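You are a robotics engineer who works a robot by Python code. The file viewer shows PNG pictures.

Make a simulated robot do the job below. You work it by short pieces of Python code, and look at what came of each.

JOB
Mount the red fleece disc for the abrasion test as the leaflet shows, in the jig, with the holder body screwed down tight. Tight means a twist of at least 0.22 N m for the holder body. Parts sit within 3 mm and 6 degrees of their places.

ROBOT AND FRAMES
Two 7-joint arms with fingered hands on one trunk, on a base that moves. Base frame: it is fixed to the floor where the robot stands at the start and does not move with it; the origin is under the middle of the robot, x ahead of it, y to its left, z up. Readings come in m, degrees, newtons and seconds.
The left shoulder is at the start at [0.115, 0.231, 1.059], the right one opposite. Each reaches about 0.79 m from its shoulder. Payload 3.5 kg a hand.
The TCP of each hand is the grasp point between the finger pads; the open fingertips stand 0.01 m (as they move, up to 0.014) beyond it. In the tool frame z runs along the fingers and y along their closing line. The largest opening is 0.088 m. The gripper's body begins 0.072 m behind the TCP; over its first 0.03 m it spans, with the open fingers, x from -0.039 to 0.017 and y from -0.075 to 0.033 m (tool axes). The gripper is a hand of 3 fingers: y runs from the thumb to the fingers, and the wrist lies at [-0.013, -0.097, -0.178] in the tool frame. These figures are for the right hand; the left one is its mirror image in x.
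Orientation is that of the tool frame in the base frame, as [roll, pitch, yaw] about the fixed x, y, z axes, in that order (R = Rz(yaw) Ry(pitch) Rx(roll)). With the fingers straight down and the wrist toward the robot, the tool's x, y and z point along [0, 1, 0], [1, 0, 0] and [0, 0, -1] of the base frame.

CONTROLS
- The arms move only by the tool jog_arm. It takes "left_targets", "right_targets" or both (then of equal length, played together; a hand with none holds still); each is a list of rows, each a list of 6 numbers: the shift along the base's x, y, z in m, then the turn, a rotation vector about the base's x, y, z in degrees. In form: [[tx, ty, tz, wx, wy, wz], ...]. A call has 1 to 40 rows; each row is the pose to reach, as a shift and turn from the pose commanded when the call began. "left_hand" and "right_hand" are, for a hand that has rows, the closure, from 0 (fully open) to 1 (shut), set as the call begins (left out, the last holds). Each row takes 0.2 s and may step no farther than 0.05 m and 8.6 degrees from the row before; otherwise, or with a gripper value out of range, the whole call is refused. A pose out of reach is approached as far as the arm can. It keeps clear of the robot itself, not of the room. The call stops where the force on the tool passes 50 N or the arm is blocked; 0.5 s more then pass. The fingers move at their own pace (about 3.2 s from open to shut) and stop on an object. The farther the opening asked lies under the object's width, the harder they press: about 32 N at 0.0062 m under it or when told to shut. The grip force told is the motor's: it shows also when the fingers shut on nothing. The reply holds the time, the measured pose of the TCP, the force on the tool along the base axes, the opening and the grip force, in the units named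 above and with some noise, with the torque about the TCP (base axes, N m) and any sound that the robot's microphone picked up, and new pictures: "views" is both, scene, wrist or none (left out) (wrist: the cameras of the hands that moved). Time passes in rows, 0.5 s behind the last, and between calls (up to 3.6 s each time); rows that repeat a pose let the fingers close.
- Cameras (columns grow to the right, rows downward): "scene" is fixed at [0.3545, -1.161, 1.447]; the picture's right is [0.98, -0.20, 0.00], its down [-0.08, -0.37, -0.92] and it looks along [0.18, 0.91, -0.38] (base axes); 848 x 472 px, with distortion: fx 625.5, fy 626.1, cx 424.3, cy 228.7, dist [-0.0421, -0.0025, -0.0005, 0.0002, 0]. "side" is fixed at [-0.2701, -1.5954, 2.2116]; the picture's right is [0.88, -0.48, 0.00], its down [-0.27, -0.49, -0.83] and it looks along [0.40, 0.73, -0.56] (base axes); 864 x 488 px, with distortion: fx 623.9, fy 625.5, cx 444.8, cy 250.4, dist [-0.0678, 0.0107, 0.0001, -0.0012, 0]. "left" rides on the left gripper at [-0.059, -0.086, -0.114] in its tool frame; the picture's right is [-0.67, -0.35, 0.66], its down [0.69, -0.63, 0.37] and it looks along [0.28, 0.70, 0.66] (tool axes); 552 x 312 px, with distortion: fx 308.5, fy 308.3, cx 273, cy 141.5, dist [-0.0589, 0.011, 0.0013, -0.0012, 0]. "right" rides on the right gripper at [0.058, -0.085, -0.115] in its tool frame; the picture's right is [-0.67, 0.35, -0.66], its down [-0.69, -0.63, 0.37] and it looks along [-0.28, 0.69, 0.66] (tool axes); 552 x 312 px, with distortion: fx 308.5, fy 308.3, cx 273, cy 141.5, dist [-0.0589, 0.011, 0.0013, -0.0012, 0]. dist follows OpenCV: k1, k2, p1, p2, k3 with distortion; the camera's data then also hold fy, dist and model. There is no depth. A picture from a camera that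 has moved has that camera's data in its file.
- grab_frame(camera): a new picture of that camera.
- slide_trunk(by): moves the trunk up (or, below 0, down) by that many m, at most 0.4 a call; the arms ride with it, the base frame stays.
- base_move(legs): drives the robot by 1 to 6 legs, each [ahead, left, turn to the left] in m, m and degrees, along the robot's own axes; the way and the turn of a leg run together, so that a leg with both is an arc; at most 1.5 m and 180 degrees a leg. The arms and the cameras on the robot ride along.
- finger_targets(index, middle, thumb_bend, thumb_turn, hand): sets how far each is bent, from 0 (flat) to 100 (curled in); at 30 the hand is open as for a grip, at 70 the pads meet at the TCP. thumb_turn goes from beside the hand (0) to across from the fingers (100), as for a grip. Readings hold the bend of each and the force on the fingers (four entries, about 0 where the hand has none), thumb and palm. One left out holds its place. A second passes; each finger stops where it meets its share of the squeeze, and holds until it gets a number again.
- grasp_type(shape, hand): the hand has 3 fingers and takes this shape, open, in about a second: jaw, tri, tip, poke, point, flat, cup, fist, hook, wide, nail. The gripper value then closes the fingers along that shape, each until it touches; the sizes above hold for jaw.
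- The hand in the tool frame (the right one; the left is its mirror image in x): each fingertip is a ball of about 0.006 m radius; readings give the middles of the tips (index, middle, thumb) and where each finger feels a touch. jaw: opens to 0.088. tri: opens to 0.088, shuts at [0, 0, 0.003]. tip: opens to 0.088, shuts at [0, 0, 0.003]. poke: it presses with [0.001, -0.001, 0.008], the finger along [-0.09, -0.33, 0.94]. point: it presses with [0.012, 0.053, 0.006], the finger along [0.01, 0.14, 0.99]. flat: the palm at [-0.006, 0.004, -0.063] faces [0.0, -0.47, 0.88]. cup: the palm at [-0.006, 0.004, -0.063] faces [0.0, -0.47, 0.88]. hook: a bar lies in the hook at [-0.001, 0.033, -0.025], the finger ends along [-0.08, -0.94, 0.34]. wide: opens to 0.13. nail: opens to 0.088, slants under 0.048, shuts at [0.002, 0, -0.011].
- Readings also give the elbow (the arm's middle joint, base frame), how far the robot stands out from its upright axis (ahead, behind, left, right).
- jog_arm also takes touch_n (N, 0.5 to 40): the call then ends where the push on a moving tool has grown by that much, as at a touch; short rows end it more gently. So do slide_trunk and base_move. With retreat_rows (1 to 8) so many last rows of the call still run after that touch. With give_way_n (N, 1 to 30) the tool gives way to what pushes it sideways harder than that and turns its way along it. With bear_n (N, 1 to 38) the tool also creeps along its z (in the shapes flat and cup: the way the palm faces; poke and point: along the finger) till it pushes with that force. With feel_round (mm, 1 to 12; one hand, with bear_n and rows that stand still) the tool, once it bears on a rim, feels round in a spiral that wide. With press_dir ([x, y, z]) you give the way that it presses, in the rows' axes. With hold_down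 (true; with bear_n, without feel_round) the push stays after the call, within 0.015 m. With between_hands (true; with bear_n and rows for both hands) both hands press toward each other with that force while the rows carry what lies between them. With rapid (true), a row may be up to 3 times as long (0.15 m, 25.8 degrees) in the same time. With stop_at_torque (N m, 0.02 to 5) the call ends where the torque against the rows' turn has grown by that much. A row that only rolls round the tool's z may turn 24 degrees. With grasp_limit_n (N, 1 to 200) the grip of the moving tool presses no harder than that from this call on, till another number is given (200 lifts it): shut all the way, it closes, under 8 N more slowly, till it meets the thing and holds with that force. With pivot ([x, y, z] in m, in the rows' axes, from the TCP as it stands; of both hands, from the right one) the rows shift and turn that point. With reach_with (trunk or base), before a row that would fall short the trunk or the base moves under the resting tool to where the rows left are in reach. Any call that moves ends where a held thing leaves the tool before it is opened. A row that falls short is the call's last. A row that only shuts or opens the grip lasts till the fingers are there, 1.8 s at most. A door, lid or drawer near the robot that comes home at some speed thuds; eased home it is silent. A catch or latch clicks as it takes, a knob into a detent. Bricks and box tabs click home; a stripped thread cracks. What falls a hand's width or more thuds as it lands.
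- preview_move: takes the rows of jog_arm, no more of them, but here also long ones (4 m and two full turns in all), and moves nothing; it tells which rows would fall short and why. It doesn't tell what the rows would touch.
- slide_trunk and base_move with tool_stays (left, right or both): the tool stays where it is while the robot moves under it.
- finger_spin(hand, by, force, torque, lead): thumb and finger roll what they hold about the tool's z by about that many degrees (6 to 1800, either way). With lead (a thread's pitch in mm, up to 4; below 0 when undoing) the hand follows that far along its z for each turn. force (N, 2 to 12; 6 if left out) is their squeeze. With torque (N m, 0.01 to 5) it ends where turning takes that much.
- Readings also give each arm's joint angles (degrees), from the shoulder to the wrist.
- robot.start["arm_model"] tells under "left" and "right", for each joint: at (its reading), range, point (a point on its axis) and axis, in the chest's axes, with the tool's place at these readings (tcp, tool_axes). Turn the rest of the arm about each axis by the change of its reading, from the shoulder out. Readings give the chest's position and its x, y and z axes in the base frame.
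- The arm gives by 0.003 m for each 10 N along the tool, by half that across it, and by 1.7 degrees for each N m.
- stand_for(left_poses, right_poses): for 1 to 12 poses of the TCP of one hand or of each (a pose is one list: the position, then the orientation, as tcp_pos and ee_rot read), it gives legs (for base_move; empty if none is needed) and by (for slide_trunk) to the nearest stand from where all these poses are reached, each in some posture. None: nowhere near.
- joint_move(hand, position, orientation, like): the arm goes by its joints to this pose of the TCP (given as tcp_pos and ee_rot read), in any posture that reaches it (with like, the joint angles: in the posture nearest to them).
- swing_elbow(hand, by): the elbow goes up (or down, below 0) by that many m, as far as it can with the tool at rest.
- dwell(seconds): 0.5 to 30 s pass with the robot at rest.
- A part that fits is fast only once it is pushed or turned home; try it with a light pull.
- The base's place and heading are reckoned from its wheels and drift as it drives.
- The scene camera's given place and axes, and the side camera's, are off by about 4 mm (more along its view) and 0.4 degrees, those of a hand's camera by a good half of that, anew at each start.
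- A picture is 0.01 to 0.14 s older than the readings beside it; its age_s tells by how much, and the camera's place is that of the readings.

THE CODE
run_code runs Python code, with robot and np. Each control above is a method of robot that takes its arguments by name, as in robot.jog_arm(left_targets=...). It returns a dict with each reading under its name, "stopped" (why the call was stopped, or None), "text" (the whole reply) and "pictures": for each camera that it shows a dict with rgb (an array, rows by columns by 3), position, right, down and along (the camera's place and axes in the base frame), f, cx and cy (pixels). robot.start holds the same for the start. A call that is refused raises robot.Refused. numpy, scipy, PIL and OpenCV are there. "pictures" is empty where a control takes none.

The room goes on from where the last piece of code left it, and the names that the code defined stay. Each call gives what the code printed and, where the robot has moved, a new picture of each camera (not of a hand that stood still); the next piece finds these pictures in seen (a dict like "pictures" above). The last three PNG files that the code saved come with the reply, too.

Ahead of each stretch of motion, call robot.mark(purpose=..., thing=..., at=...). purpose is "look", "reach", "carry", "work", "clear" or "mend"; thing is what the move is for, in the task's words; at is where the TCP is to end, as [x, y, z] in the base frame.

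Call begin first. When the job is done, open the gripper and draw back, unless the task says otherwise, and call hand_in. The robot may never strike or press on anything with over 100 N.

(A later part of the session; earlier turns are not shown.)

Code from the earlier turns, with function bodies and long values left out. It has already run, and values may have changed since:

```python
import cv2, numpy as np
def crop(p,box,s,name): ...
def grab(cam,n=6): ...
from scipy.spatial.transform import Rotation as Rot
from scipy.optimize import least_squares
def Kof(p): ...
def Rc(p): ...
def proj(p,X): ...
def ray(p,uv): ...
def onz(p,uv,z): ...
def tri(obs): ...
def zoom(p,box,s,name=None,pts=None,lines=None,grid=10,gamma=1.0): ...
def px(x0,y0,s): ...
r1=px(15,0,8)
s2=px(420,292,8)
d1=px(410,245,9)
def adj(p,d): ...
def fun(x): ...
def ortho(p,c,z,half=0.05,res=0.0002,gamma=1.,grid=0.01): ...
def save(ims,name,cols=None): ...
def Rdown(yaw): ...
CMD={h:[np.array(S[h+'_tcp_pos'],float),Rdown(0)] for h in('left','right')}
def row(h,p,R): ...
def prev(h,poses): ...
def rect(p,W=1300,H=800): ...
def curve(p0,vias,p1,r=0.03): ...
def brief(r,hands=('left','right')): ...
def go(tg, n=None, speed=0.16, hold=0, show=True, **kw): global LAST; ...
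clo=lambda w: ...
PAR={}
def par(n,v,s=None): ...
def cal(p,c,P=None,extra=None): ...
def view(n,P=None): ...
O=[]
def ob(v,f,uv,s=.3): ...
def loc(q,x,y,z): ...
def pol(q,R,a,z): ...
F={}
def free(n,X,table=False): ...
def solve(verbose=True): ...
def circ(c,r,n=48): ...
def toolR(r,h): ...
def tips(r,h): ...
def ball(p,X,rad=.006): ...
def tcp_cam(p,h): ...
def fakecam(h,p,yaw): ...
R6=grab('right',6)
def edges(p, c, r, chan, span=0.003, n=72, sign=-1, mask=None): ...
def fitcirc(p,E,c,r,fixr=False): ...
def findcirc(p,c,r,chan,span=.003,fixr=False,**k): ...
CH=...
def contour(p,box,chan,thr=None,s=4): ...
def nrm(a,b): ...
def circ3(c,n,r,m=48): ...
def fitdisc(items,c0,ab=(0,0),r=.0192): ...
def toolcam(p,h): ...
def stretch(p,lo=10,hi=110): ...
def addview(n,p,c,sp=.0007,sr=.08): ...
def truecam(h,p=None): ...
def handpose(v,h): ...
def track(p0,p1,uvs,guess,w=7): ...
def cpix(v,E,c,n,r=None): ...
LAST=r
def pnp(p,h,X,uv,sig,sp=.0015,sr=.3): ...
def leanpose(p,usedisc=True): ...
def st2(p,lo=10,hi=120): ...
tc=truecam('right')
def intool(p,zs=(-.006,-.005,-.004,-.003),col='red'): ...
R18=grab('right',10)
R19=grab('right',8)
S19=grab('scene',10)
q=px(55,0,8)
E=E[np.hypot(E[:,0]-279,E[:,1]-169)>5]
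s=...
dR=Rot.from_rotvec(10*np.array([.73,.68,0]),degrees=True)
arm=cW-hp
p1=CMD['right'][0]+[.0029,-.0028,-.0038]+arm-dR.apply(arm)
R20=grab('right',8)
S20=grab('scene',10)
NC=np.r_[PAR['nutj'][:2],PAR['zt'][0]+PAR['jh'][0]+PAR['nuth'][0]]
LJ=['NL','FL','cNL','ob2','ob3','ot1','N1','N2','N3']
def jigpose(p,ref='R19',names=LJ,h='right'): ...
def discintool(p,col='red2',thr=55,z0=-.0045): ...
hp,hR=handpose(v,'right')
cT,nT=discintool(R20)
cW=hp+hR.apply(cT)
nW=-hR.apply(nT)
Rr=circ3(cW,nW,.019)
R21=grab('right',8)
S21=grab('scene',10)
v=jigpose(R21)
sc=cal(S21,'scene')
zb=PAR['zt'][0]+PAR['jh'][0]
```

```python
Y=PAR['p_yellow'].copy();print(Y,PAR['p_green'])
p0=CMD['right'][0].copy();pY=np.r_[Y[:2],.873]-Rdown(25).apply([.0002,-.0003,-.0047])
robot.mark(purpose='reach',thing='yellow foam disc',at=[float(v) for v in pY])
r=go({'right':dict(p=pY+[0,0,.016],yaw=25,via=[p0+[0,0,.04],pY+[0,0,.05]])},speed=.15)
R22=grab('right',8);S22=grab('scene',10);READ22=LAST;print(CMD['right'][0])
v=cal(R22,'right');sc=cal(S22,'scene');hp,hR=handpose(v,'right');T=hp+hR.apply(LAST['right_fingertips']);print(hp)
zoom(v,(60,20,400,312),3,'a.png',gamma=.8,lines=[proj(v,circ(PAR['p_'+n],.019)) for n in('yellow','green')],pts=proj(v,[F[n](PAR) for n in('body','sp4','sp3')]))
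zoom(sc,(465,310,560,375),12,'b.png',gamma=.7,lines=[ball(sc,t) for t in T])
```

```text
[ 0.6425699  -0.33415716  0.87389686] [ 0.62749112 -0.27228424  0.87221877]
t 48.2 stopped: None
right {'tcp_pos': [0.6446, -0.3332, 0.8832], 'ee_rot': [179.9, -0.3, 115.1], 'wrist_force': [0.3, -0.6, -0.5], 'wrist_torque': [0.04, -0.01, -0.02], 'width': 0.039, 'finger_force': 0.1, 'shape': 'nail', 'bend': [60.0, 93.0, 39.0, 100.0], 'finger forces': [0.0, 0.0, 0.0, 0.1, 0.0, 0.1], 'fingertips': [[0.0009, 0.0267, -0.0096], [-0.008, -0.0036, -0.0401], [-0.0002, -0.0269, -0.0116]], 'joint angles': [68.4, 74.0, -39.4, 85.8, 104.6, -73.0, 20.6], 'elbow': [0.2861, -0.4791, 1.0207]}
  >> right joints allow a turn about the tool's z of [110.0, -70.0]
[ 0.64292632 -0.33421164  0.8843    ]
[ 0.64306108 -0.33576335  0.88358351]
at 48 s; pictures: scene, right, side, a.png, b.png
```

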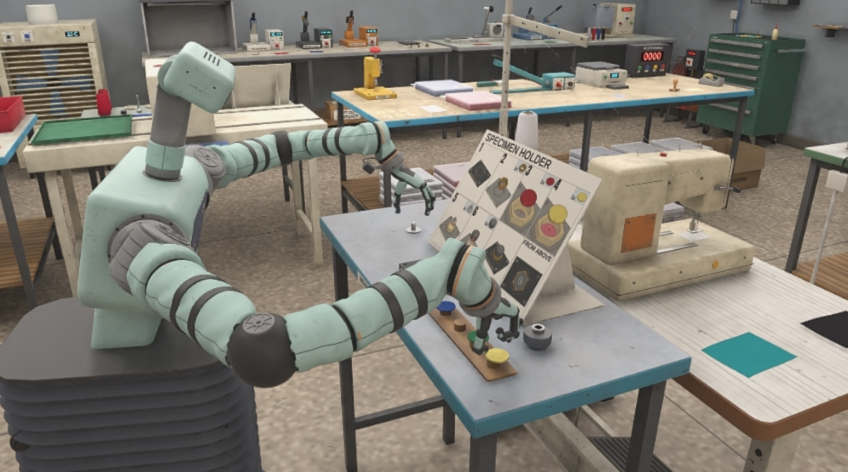

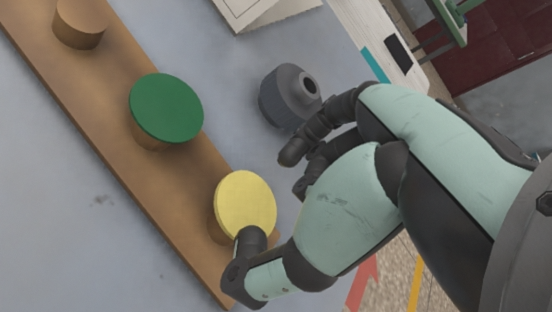

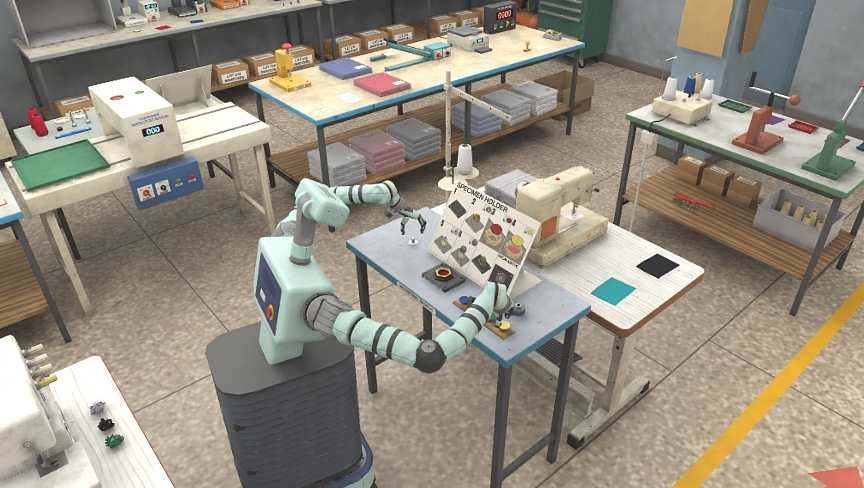

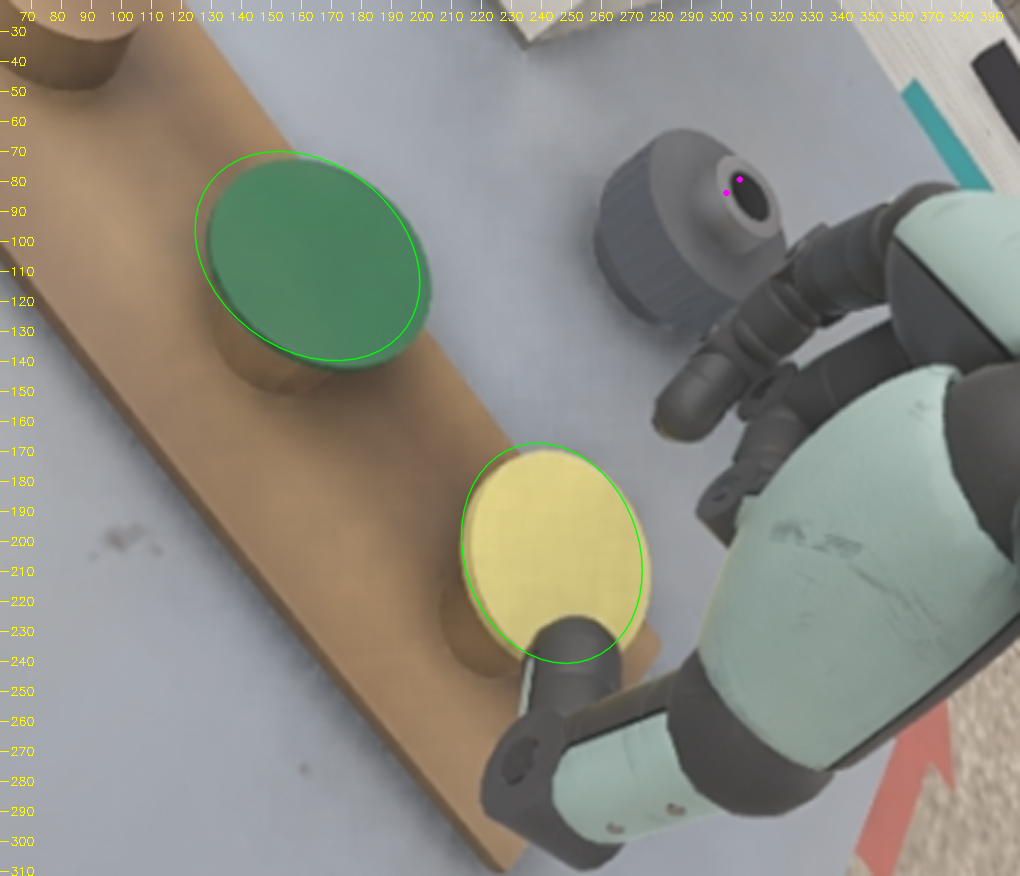

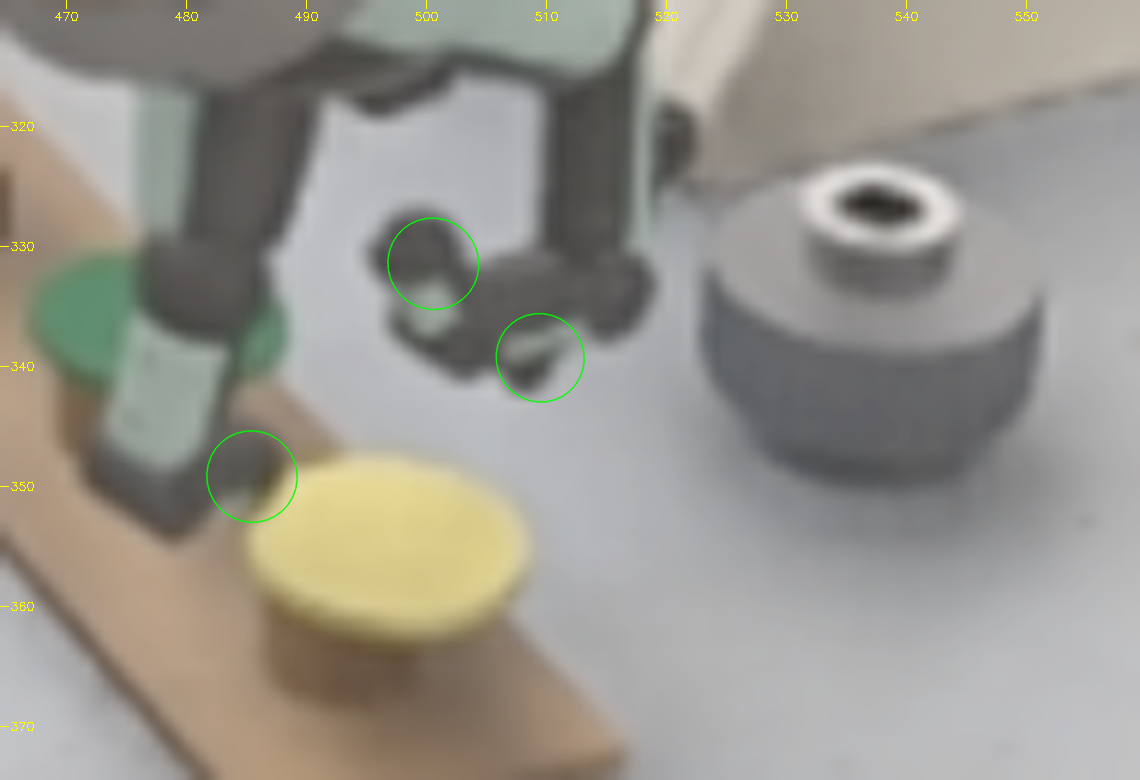

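```python
addview('R22',R22,'right',.0015,.3);v=view('R22')
c,rr,e,E=findcirc(v,PAR['p_green']+[0,-.002,0],.019,CH['green']);print(c,rr,e);ob('R22','green',proj(v,c)[0],.3)
c,rr,e,E=findcirc(v,PAR['p_yellow']+[0,-.002,0],.019,CH['yellow'],mask=lambda a:not 175<a<250);print(c,rr,e);ob('R22','yellow',proj(v,c)[0],.3)
q=px(60,20,3);ob('R22','body',q(750,196),.4)
O[:]=[o for o in O if not(o[0]=='right' and o[1]=='body')]
free('brdNR',[.6185,-.38,.855]);ob('R22','brdNR',q(507,868),1.);ob('scene','brdNR',s2(543,708),.4);ob('side','brdNR',d1(843,848),.4)
free('brdFR',[.667,-.37,.855]);ob('R22','brdFR',q(664,642),1.);ob('scene','brdFR',s2(779,643),.4);ob('side','brdFR',d1(948,781),.4)
solve(False);v=view('R22');hp,hR=handpose(v,'right');Y=PAR['p_yellow'].copy()
print(PAR['v_R22']*1000,hp,Y,PAR['p_green'],PAR['p_body'],PAR['p_brdNR'],PAR['p_brdFR'],PAR['zt'],'in tool',hR.inv().apply(Y-hp)*1000)
print('radii',findcirc(v,PAR['p_green'],.019,CH['green'])[1],findcirc(v,Y,.019,CH['yellow'],mask=lambda a:not 175<a<250)[1])
sc=cal(S22,'scene');T=hp+hR.apply([[.0008,.0252,-.0106],[.0006,-.0256,-.011]])
save([zoom(v,(195,135,310,265),7,gamma=.9,lines=[proj(v,circ(Y,.019))]+[ball(v,t) for t in T]),zoom(sc,(465,320,525,375),15,gamma=.7,lines=[ball(sc,t) for t in T]+[proj(sc,circ(Y,.019))])],'a.png')
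```

```text
[ 0.62868849 -0.27413777  0.87221877] 0.019329077724691897 0.0001688372933859577
[ 0.64250508 -0.33611637  0.87389686] 0.019842165318598236 0.0001997766082424482
cost 85.02619853814974 480
  big right ib1 [-1.42 -0.17]
  big right ib5 [0.5  1.24]
  big L4 it4 [0.02 1.84]
  big S4 n4t4 [-0.93 -0.04]
[-0.7654817   1.28317909  0.38137144 -0.2814084   0.75618741  4.38278851] [ 0.64209758 -0.33403486  0.88406615] [ 0.64221218 -0.33446017  0.87378388] [ 0.62759488 -0.27239557  0.87234452] [ 0.73130396 -0.28527776  0.8870005 ] [ 0.61614359 -0.37459611  0.85555493] [ 0.66914648 -0.36279508  0.85587157] [0.85111357] in tool [-0.49868689 -0.10185068 10.27910974]
radii 0.01937342402139055 0.019926302789947316
at 48 s; pictures: a.png
```

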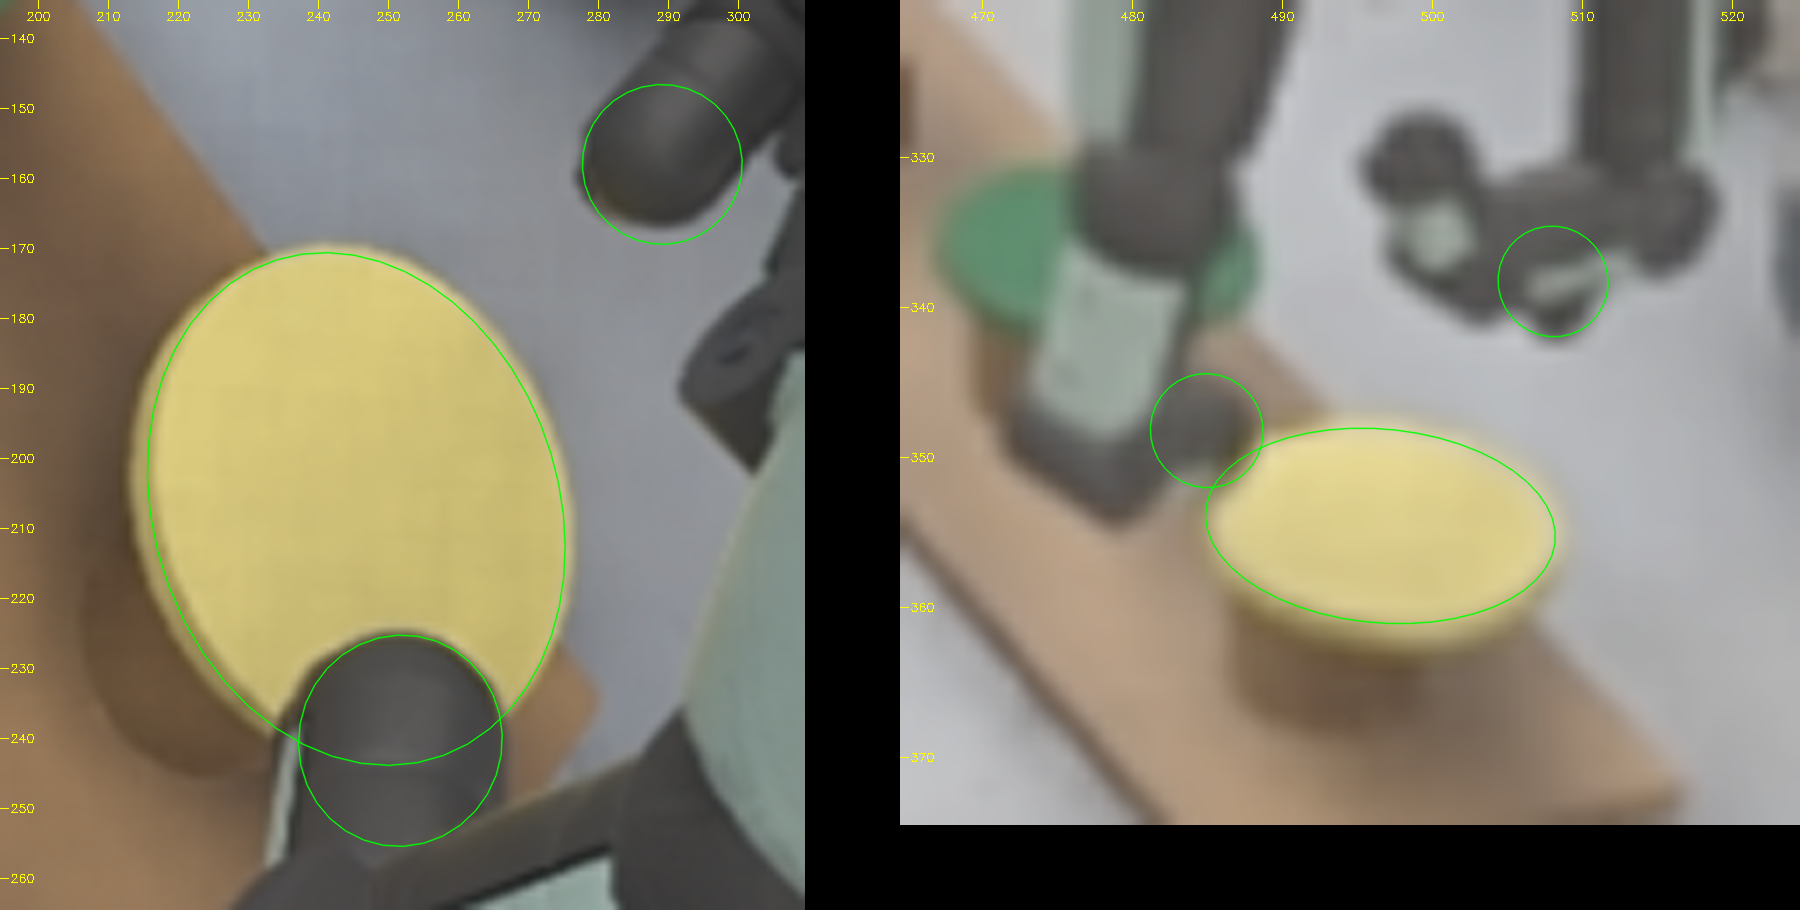

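```python
r=go({'right':dict(p=CMD['right'][0]+hR.apply([-.001,.0005,.0155]))},n=4)
R23=grab('right',8);S23=grab('scene',10)
def ypose(p,withy=True):
    v=cal(p,'right',extra=PAR['v_R22']);X=[];u=[]
    for n,m in(('green',None),('yellow',lambda a:not 150<a<270))[:1+withy]:
        c,rr,e,E=findcirc(v,PAR['p_'+n],.0194,CH[n],mask=m);X.append(PAR['p_'+n]);u.append(proj(v,c)[0]);print(n,rr)
    c,rr,e,E=findcirc(v,PAR['p_body'],.0055,CH['lum'],span=.0035,sign=1);X.append(PAR['p_body']);u.append(proj(v,c)[0]);print('hole',rr)
    return pnp(p,'right',X,u,.3)
v=ypose(R23);hp,hR=handpose(v,'right');print(hp,'in tool',hR.inv().apply(Y-hp)*1000)
sc=cal(S23,'scene');T=hp+hR.apply([[.0008,.0252,-.0106],[.0006,-.0256,-.011]])
save([zoom(v,(195,135,310,265),7,gamma=.9,lines=[proj(v,circ(Y,.019))]),zoom(sc,(465,320,525,375),15,gamma=.7,lines=[ball(sc,t) for t in T])],'a.png')
```

```text
t 49.3 stopped: None
right {'tcp_pos': [0.6447, -0.3335, 0.868], 'ee_rot': [179.9, -0.3, 115.1], 'wrist_force': [0.3, 0.3, -0.3], 'wrist_torque': [0.02, 0.02, -0.02], 'width': 0.039, 'finger_force': 0.1, 'shape': 'nail', 'bend': [60.0, 93.0, 39.0, 100.0], 'finger forces': [0.0, 0.0, 0.0, 0.0, 0.0, 0.1], 'fingertips': [[0.0009, 0.0267, -0.0096], [-0.008, -0.0036, -0.0401], [-0.0002, -0.0269, -0.0116]], 'joint angles': [66.9, 73.0, -39.6, 85.3, 103.0, -71.2, 19.6], 'elbow': [0.2891, -0.4785, 1.014]}
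  >> right joints allow a turn about the tool's z of [110.0, -70.0]
green 0.01939703939089109
yellow 0.019251374387185043
hole 0.00667745536473877
pnp [-1.8 -0.6  0.1  3.5 -1.9  1. ] res [0.1 0.2 0.2]
[ 0.64348656 -0.33402877  0.86884674] in tool [ 0.19677601 -1.31301027 -4.9419324 ]
at 49 s; pictures: scene, right, side, a.png
```

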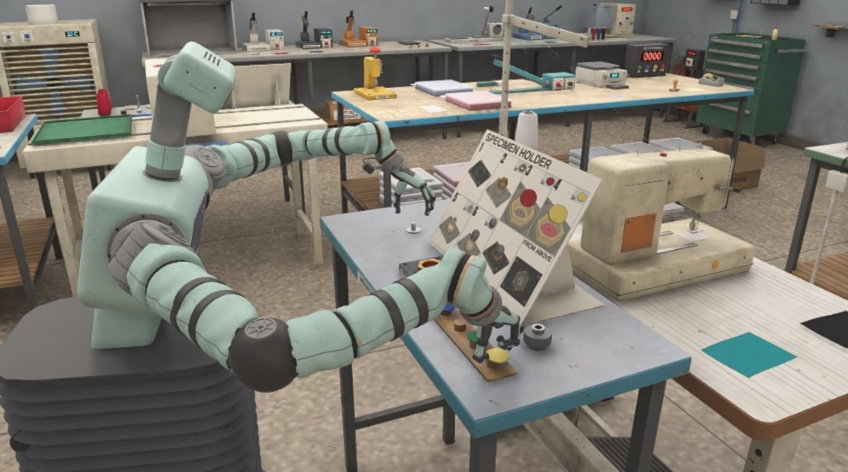

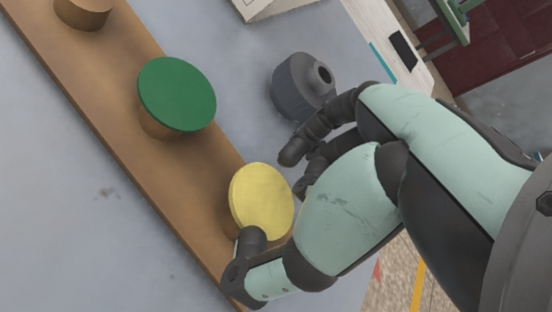

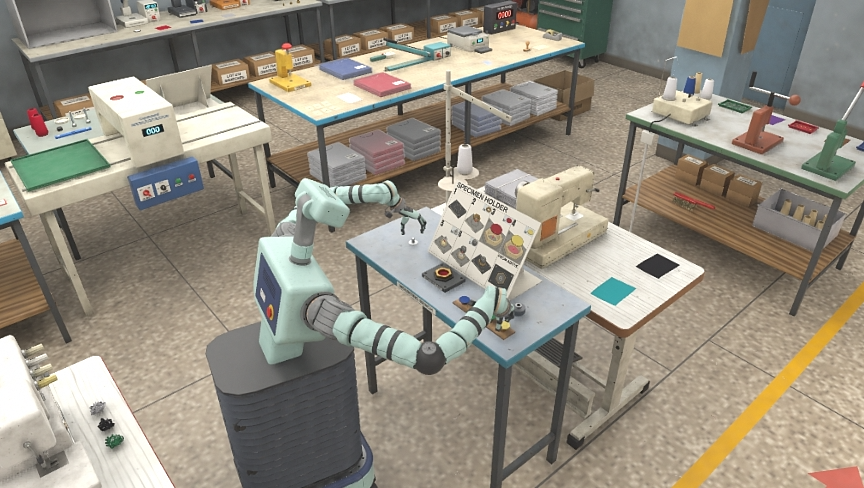

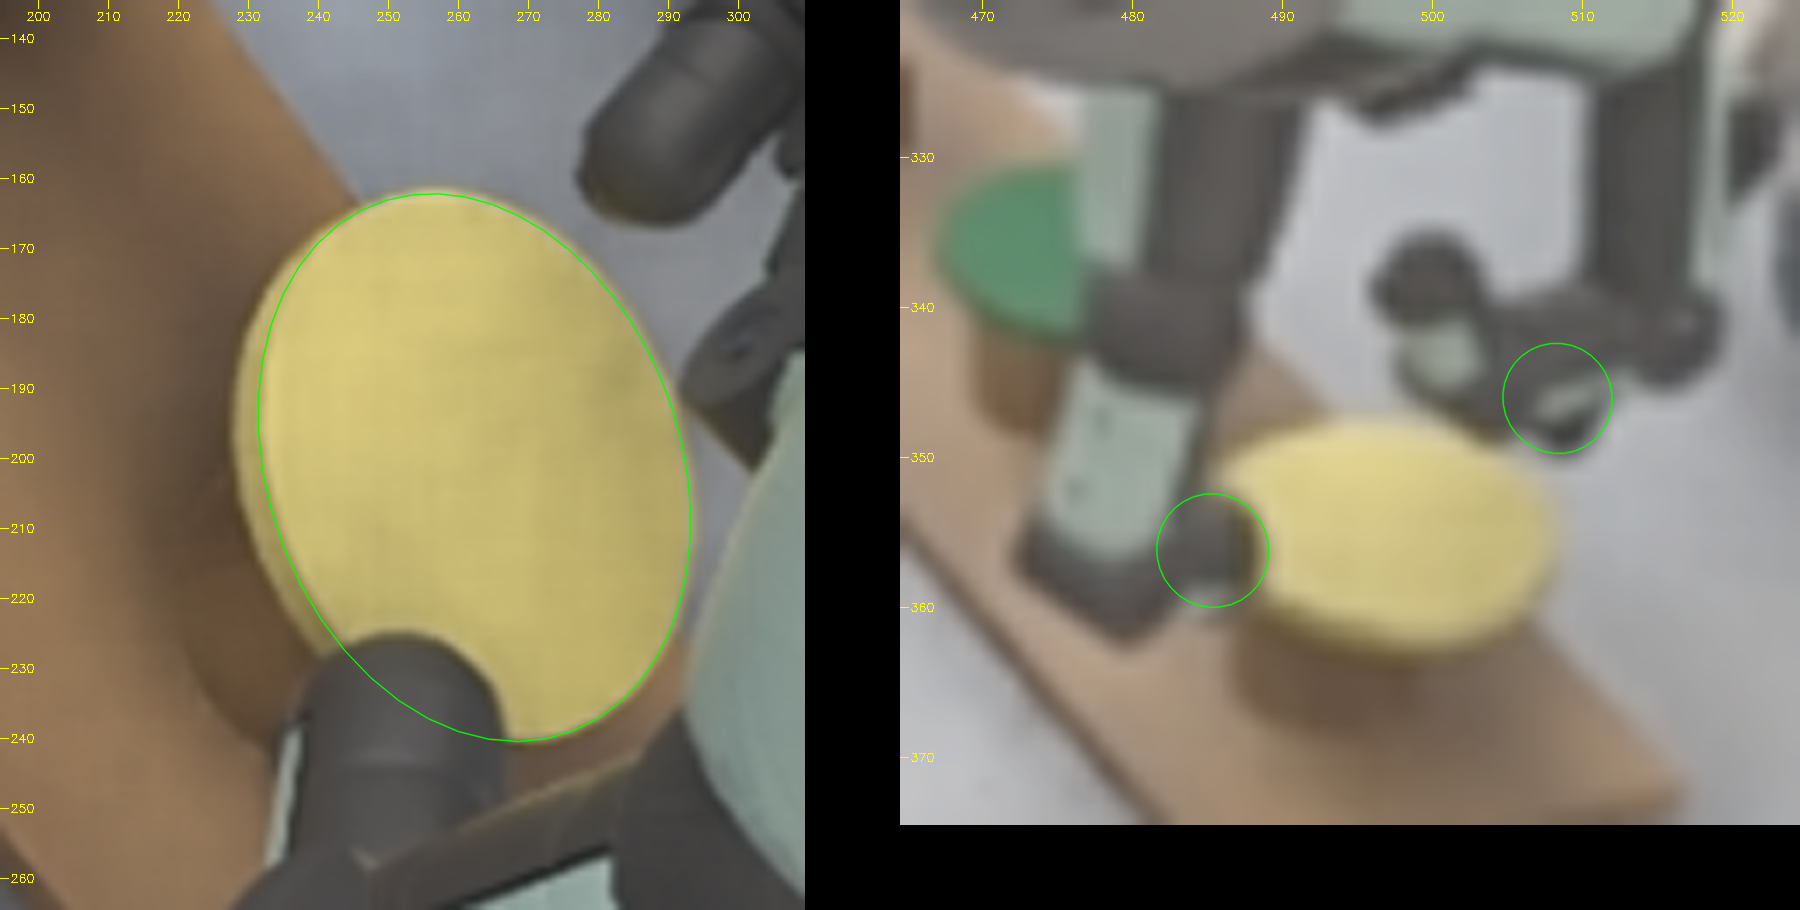

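```python
r=go({'right':dict(p=CMD['right'][0]+hR.apply([0,-.0007,.0004]),grip=clo(.019))},n=1,hold=3,grasp_limit_n=2.5)
R24=grab('right',8);S24=grab('scene',10)
CH['y2']=lambda i:i[...,1]-.6*i[...,2]
print(CH['y2'](R24['rgb'].astype(float))[195,205:300:5].round())
cT,nT=discintool(R24,'y2',thr=80)
save([zoom(R24,(195,135,310,265),7,gamma=.9),zoom(S24,(465,320,525,375),15,gamma=.7)],'a.png')
```

```text
t 51.3 stopped: None
right {'tcp_pos': [0.6448, -0.3346, 0.8692], 'ee_rot': [179.9, -0.3, 115.1], 'wrist_force': [0.1, -0.5, -0.1], 'mean force': [0.0, 0.3, 0.09], 'wrist_torque': [-0.02, 0.02, 0.01], 'width': 0.0195, 'finger_force': 0.1, 'shape': 'nail', 'bend': [71.0, 93.0, 50.0, 100.0], 'finger forces': [0.1, 0.1, 0.0, 0.0, 0.1, 0.0], 'fingertips': [[0.002, 0.0151, -0.0106], [-0.0069, -0.0026, -0.0394], [0.0002, -0.0167, -0.0116]], 'joint angles': [66.8, 73.3, -39.5, 85.5, 103.1, -71.1, 19.6], 'elbow': [0.2892, -0.479, 1.012]}
  >> right joints allow a turn about the tool's z of [110.0, -70.0]
[ 55.  49.  45.  38.  33.  26.  24.  30.  23.  24. 108. 107.  96.  97.
  87.  88.  49.  50.  33.]
in tool [   3.9    3.4   -4.7  -57.1 -719.7   19.2] 238.2
at 51 s; pictures: scene, right, side, a.png
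```

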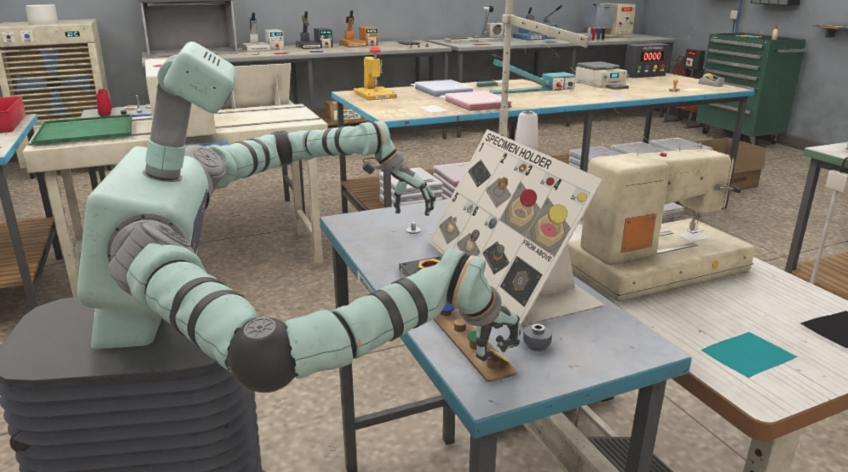

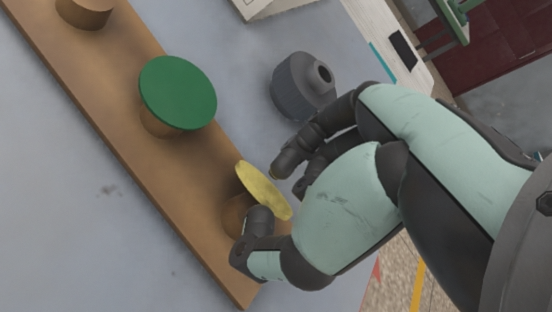

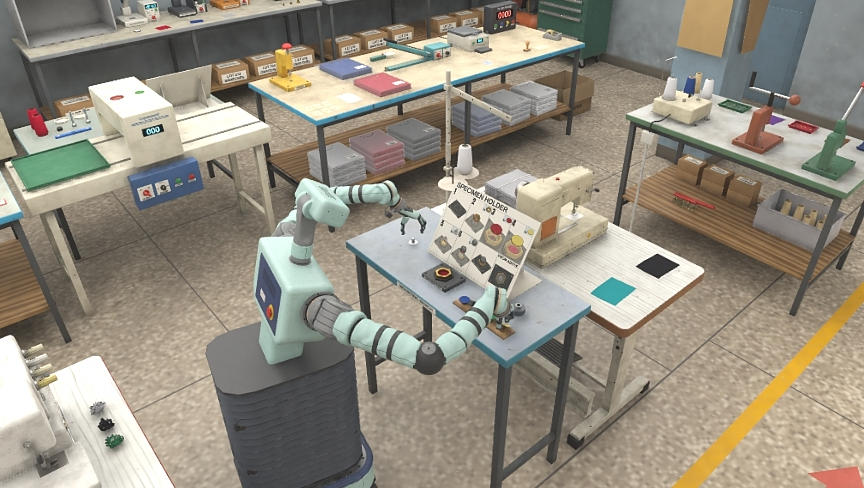

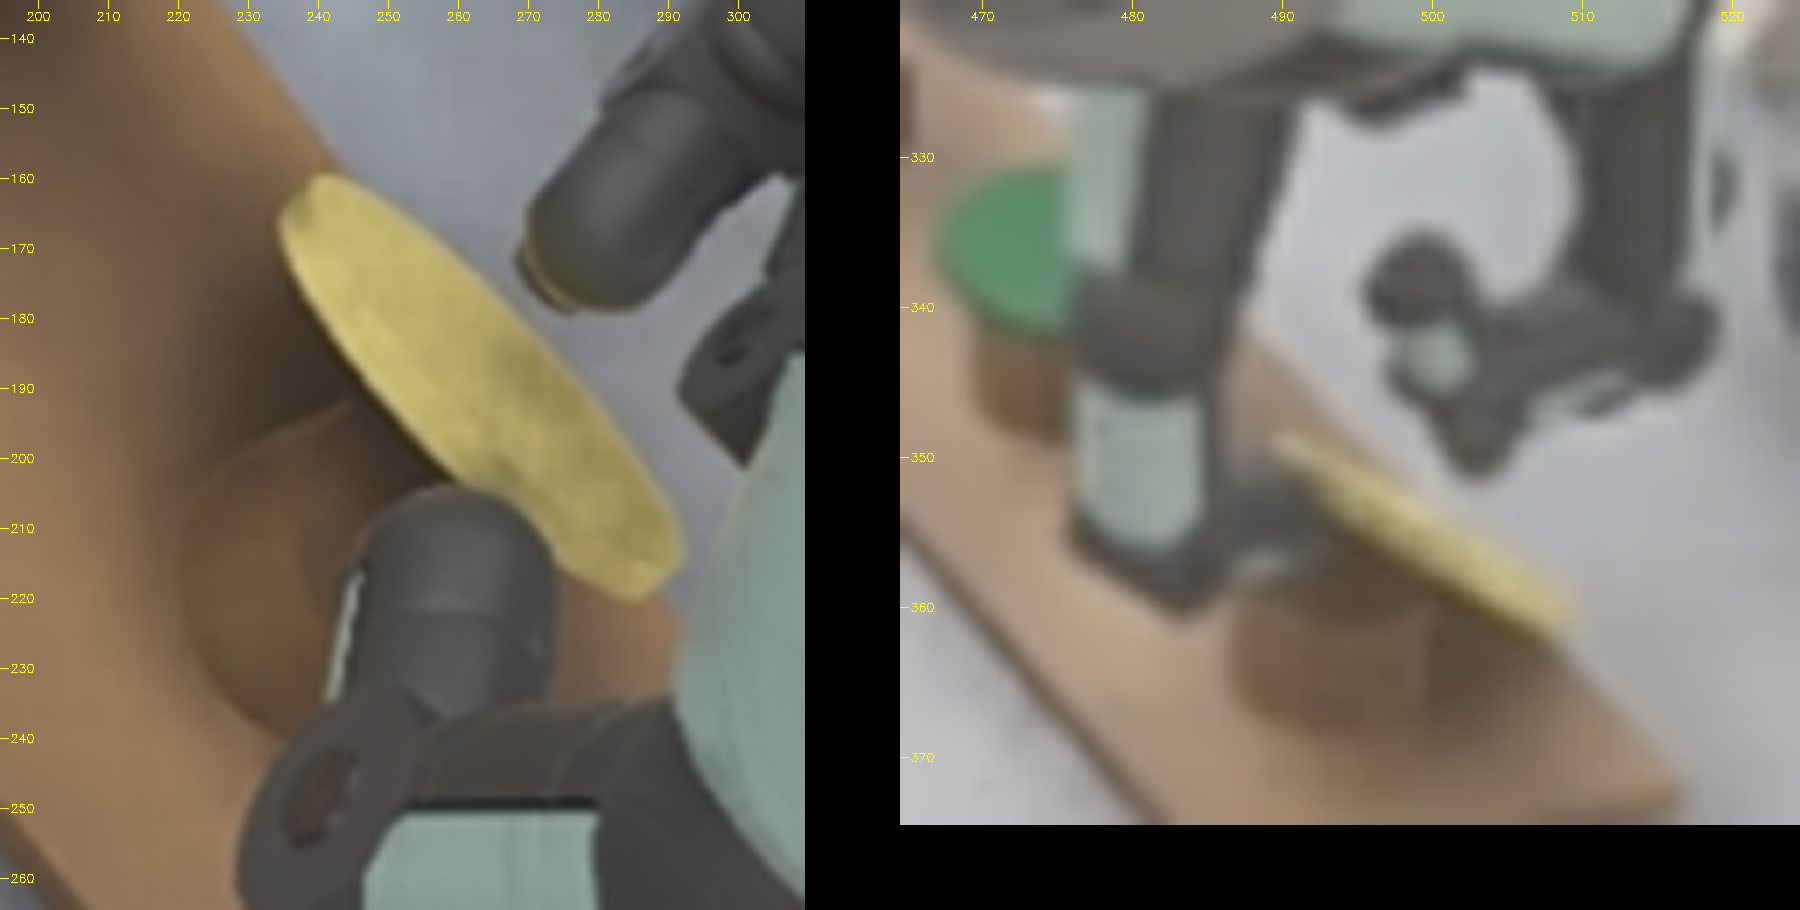

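```python
R25=grab('right',10);S25=grab('scene',12);D25=grab('side',12)
print(np.abs(R25['rgb'][150:230,225:300].astype(float)-R24['rgb'][150:230,225:300]).mean())
v=ypose(R25,False);hp,hR=handpose(v,'right');sc=cal(S25,'scene');print(hp)
def sil(p,c,n,r=.019,t=.003):
    P_=np.r_[proj(p,circ3(c+n*t/2,n,r,40)),proj(p,circ3(c-n*t/2,n,r,40))]
    return P_[cv2.convexHull(P_.astype(np.float32),returnPoints=False).ravel()]
def pdist(H,E):
    a=H;b=np.roll(H,-1,0);d=b-a;L=np.linalg.norm(d,axis=1);k=L>1e-6;a=a[k];d=d[k]/L[k,None];nn=np.c_[d[:,1],-d[:,0]]
    if ((a-H.mean(0))*nn).sum()<0: nn=-nn
    return ((E[:,None,:]-a[None])*nn[None]).sum(2).max(1)
def fitthick(items,c0,ab,t=.003):
    def f(x):
        n=nrm(*x[3:5]);return np.concatenate([(pdist(sil(p,x[:3],n,t=x[5]),E[::max(1,len(E)//60)]))/s for p,E,s in items]+[[(x[5]-t)/.0002]])
    s=least_squares(f,np.r_[c0,ab,t],loss='cauchy',x_scale=[.001]*3+[.05]*2+[.001],diff_step=1e-5);n=nrm(*s.x[3:5])
    print('centre',(s.x[:3]*1000).round(1),'n',n.round(3),'tilt',np.degrees(np.arccos(n[2])).round(1),'toward',np.degrees(np.arctan2(n[1],n[0])).round(1),'t',s.x[5],'cost',round(s.cost,1));return s.x[:3],n
Eh=contour(R25,(222,150,302,230),CH['y2'],thr=68);Eh=Eh[np.hypot(Eh[:,0]-259,Eh[:,1]-219)>17]
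CH['y3']=lambda i:i[...,1]-.8*i[...,2]
print(CH['y3'](S25['rgb'].astype(float))[345:366:2,486:514:2].round())
Es=contour(S25,(488,345,516,367),CH['y3'],thr=55)
YC,YN=fitthick([(v,Eh,.5),(sc,Es,.4)],Y+[.004,.002,0],(.7,.3))
RY=circ3(YC-YN*.0015,YN,.019);print('low',RY[RY[:,2].argmin()],'high',RY[RY[:,2].argmax()],'tool',hR.inv().apply(YC-hp)*1000,hR.inv().apply(RY[RY[:,2].argmax()]-hp)*1000)
q=px(465,320,15);print('post',onz(sc,[q(1328-900,742),q(1328-900,688)],.8553),onz(sc,[q(1335-900,626)],.8713))
T=hp+hR.apply([[.0015,.0155,-.0106],[.0008,-.016,-.011]]);cl=lambda H:np.r_[H,H[:1]];print(T)
save([zoom(v,(195,135,310,265),7,gamma=.7,lines=[cl(sil(v,YC,YN))]),zoom(sc,(465,320,525,375),15,gamma=.6,lines=[cl(sil(sc,YC,YN))]+[ball(sc,t) for t in T])],'a.png')
```

```text
1.6670555555555555
green 0.019205526937232563
hole 0.006602400455742083
pnp [-2.  -0.   1.  -0.  -3.1  0.7] res [0.1 0.1]
[ 0.64270877 -0.33464049  0.86915579]
[[22. 34. 34. 33. 31. 28. 14. 24. 19. 13. 13. 16. 20. 21.]
 [21. 31. 36. 35. 34. 29. 27. 15. 13. 12. 15. 29. 21. 21.]
 [19. 28. 44. 48. 42. 36. 31. 25. 16. 14. 25. 31. 30. 29.]
 [15. 18. 24. 40. 59. 54. 40. 33. 20. 19. 29. 28. 28. 28.]
 [14. 12. 13. 22. 48. 64. 67. 48. 35. 29. 27. 27. 27. 27.]
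 [12. 12. 12. 14. 22. 39. 61. 65. 57. 41. 30. 28. 28. 28.]
 [12. 23. 20. 16. 15. 18. 30. 53. 67. 69. 52. 34. 27. 26.]
 [20. 23. 19. 17. 16. 16. 18. 22. 37. 65. 71. 59. 37. 27.]
 [35. 28. 26. 22. 19. 19. 21. 19. 19. 27. 45. 56. 40. 28.]
 [37. 29. 27. 24. 23. 23. 22. 18. 17. 20. 23. 28. 31. 28.]
 [38. 29. 26. 23. 23. 23. 22. 19. 18. 20. 23. 27. 29. 31.]]
centre [ 647.4 -330.8  870.7] n [0.554 0.284 0.782] tilt 38.5 toward 27.1 t 0.0030215009898047836 cost 21.3
low [ 0.65970605 -0.32426149  0.85772759] high [ 0.63344707 -0.3382058   0.88139237] tool [ 1.48592444  5.88828835 -1.54322262] [  0.7653075   -9.84422986 -12.27721452]
post [[ 0.63337869 -0.34725554  0.8553    ]
 [ 0.63635554 -0.33749294  0.8553    ]] [[ 0.63287874 -0.34880417  0.8713    ]]
[[ 0.65609019 -0.3267803   0.87983358]
 [ 0.62786001 -0.34077645  0.88008758]]
at 51 s; pictures: a.png
```

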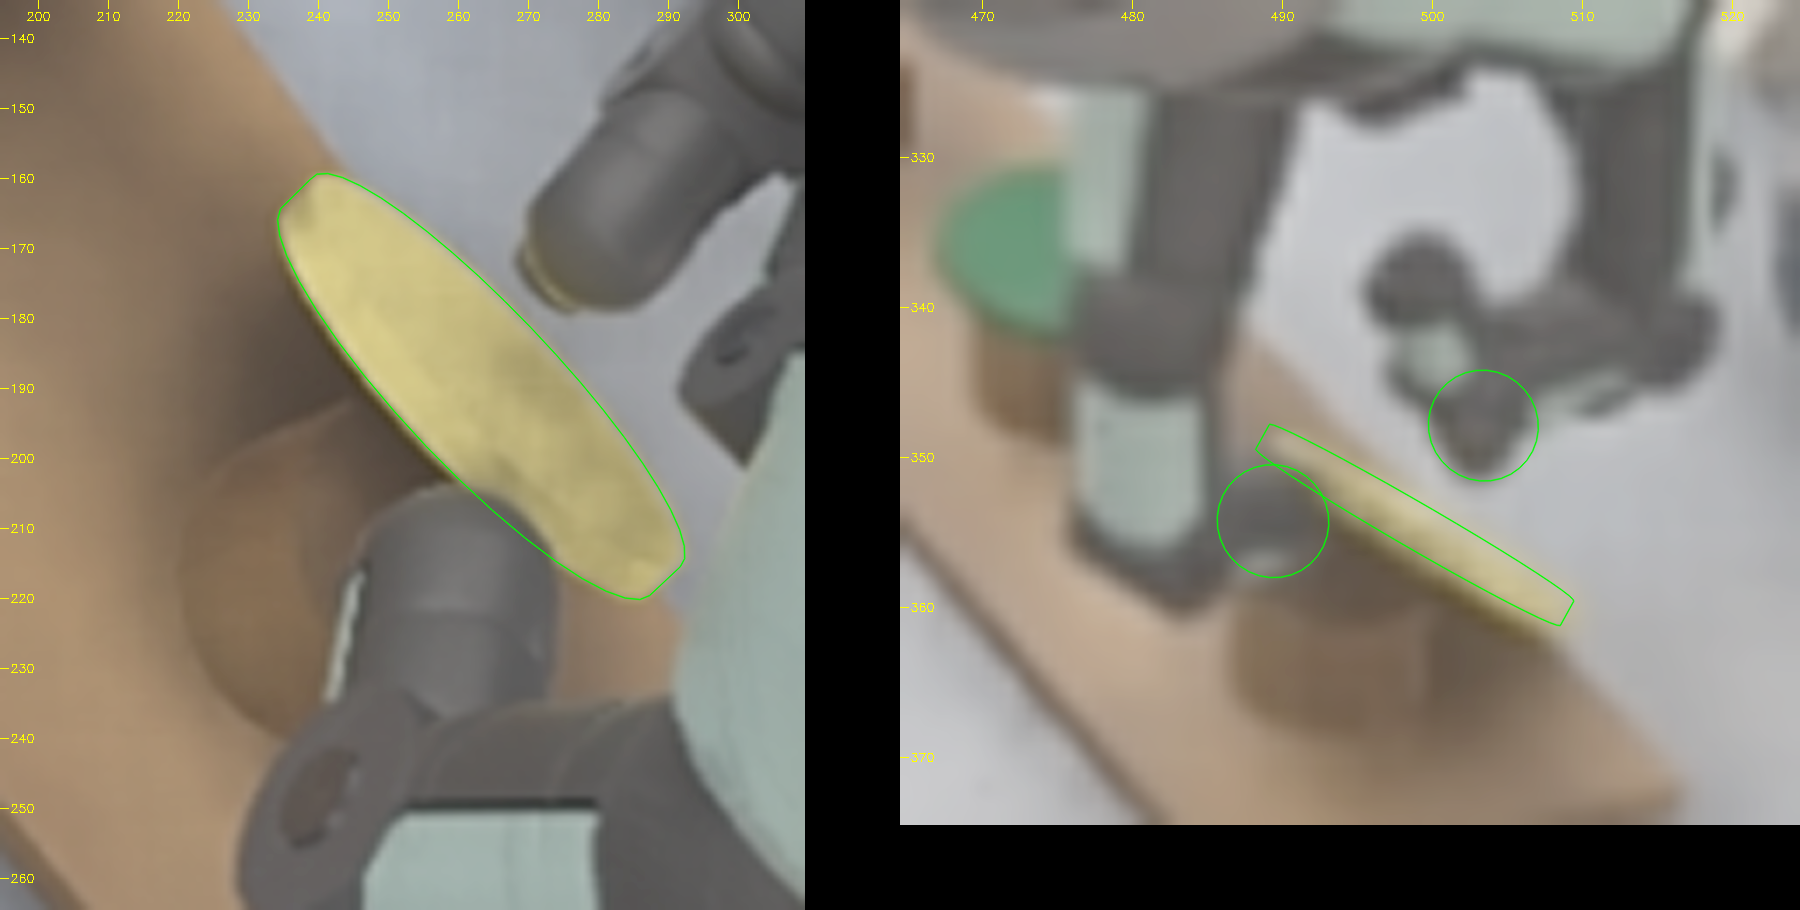

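```python
U=np.array([np.cos(np.radians(27)),np.sin(np.radians(27)),0]);Wv=np.array([-U[1],U[0],0]);Z=np.array([0,0,1.])
RP=Rot.from_rotvec(8*Wv,degrees=True)*Rdown(27);print(RP.apply([0,1,0]))
top=circ3(YC+YN*.0015,YN,.019,360);HI=top[top[:,2].argmax()];print(HI)
NAILT=np.array([.0008,-.0201,-.0052])
p0=CMD['right'][0].copy();off=p0-hp
p1=HI+U*.003+Z*.002-RP.apply(NAILT)+off
robot.mark(purpose='mend',thing='yellow foam disc',at=[float(v) for v in p1-U*.016-Z*.011])
r=go({'right':dict(p=p1,R=RP,via=[np.r_[p0[:2],p1[2]+.003]],grip=clo(.036))},n=7)
R26=grab('right',8);S26=grab('scene',12)
v=ypose(R26,False);hp,hR=handpose(v,'right');sc=cal(S26,'scene');print(hp,CMD['right'][0])
T=hp+hR.apply([[.001,.0242,-.0106],[.0008,-.0243,-.011]]);NT=hp+hR.apply(NAILT);print(NT)
PC=np.array([.636,-.338,.8713])
save([zoom(v,(195,135,320,300),6,gamma=.7,lines=[cl(sil(v,YC,YN)),proj(v,circ(PC,.0105)),proj(v,circ(PC-Z*.016,.0105))]),zoom(sc,(470,320,535,375),15,gamma=.6,lines=[cl(sil(sc,YC,YN)),proj(sc,circ(PC,.0105)),proj(sc,circ(PC-Z*.016,.0105))]+[ball(sc,t) for t in T],pts=proj(sc,NT))],'a.png')
```

```text
[ 0.88233531  0.4495723  -0.1391731 ]
[ 0.6350339  -0.33720743  0.88374028]
t 53.2 stopped: None
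right {'tcp_pos': [0.6567, -0.3274, 0.8764], 'ee_rot': [-172.2, -0.1, 116.9], 'wrist_force': [-0.3, -0.2, 0.8], 'wrist_torque': [-0.01, -0.01, -0.03], 'width': 0.0357, 'finger_force': 0.0, 'shape': 'nail', 'bend': [62.0, 93.0, 42.0, 100.0], 'finger forces': [0.1, 0.1, 0.0, 0.0, 0.1, 0.1], 'fingertips': [[0.0017, 0.0243, -0.0109], [-0.0069, -0.0026, -0.0394], [0.0014, -0.0239, -0.0122]], 'joint angles': [76.2, 67.4, -44.0, 75.4, 108.2, -84.2, 20.1], 'elbow': [0.3211, -0.452, 1.0225]}
  >> right joints allow a turn about the tool's z of [140.0, -50.0]
green 0.01922530251017652
hole 0.006701090107672332
pnp [-1.9 -0.4  0.6 -0.8 -0.9  1.7] res [0. 0.]
[ 0.65531652 -0.32775138  0.87769061] [ 0.65561375 -0.3283015   0.87702955]
[ 0.63780695 -0.33571388  0.88554577]
at 53 s; pictures: scene, right, side, a.png
```

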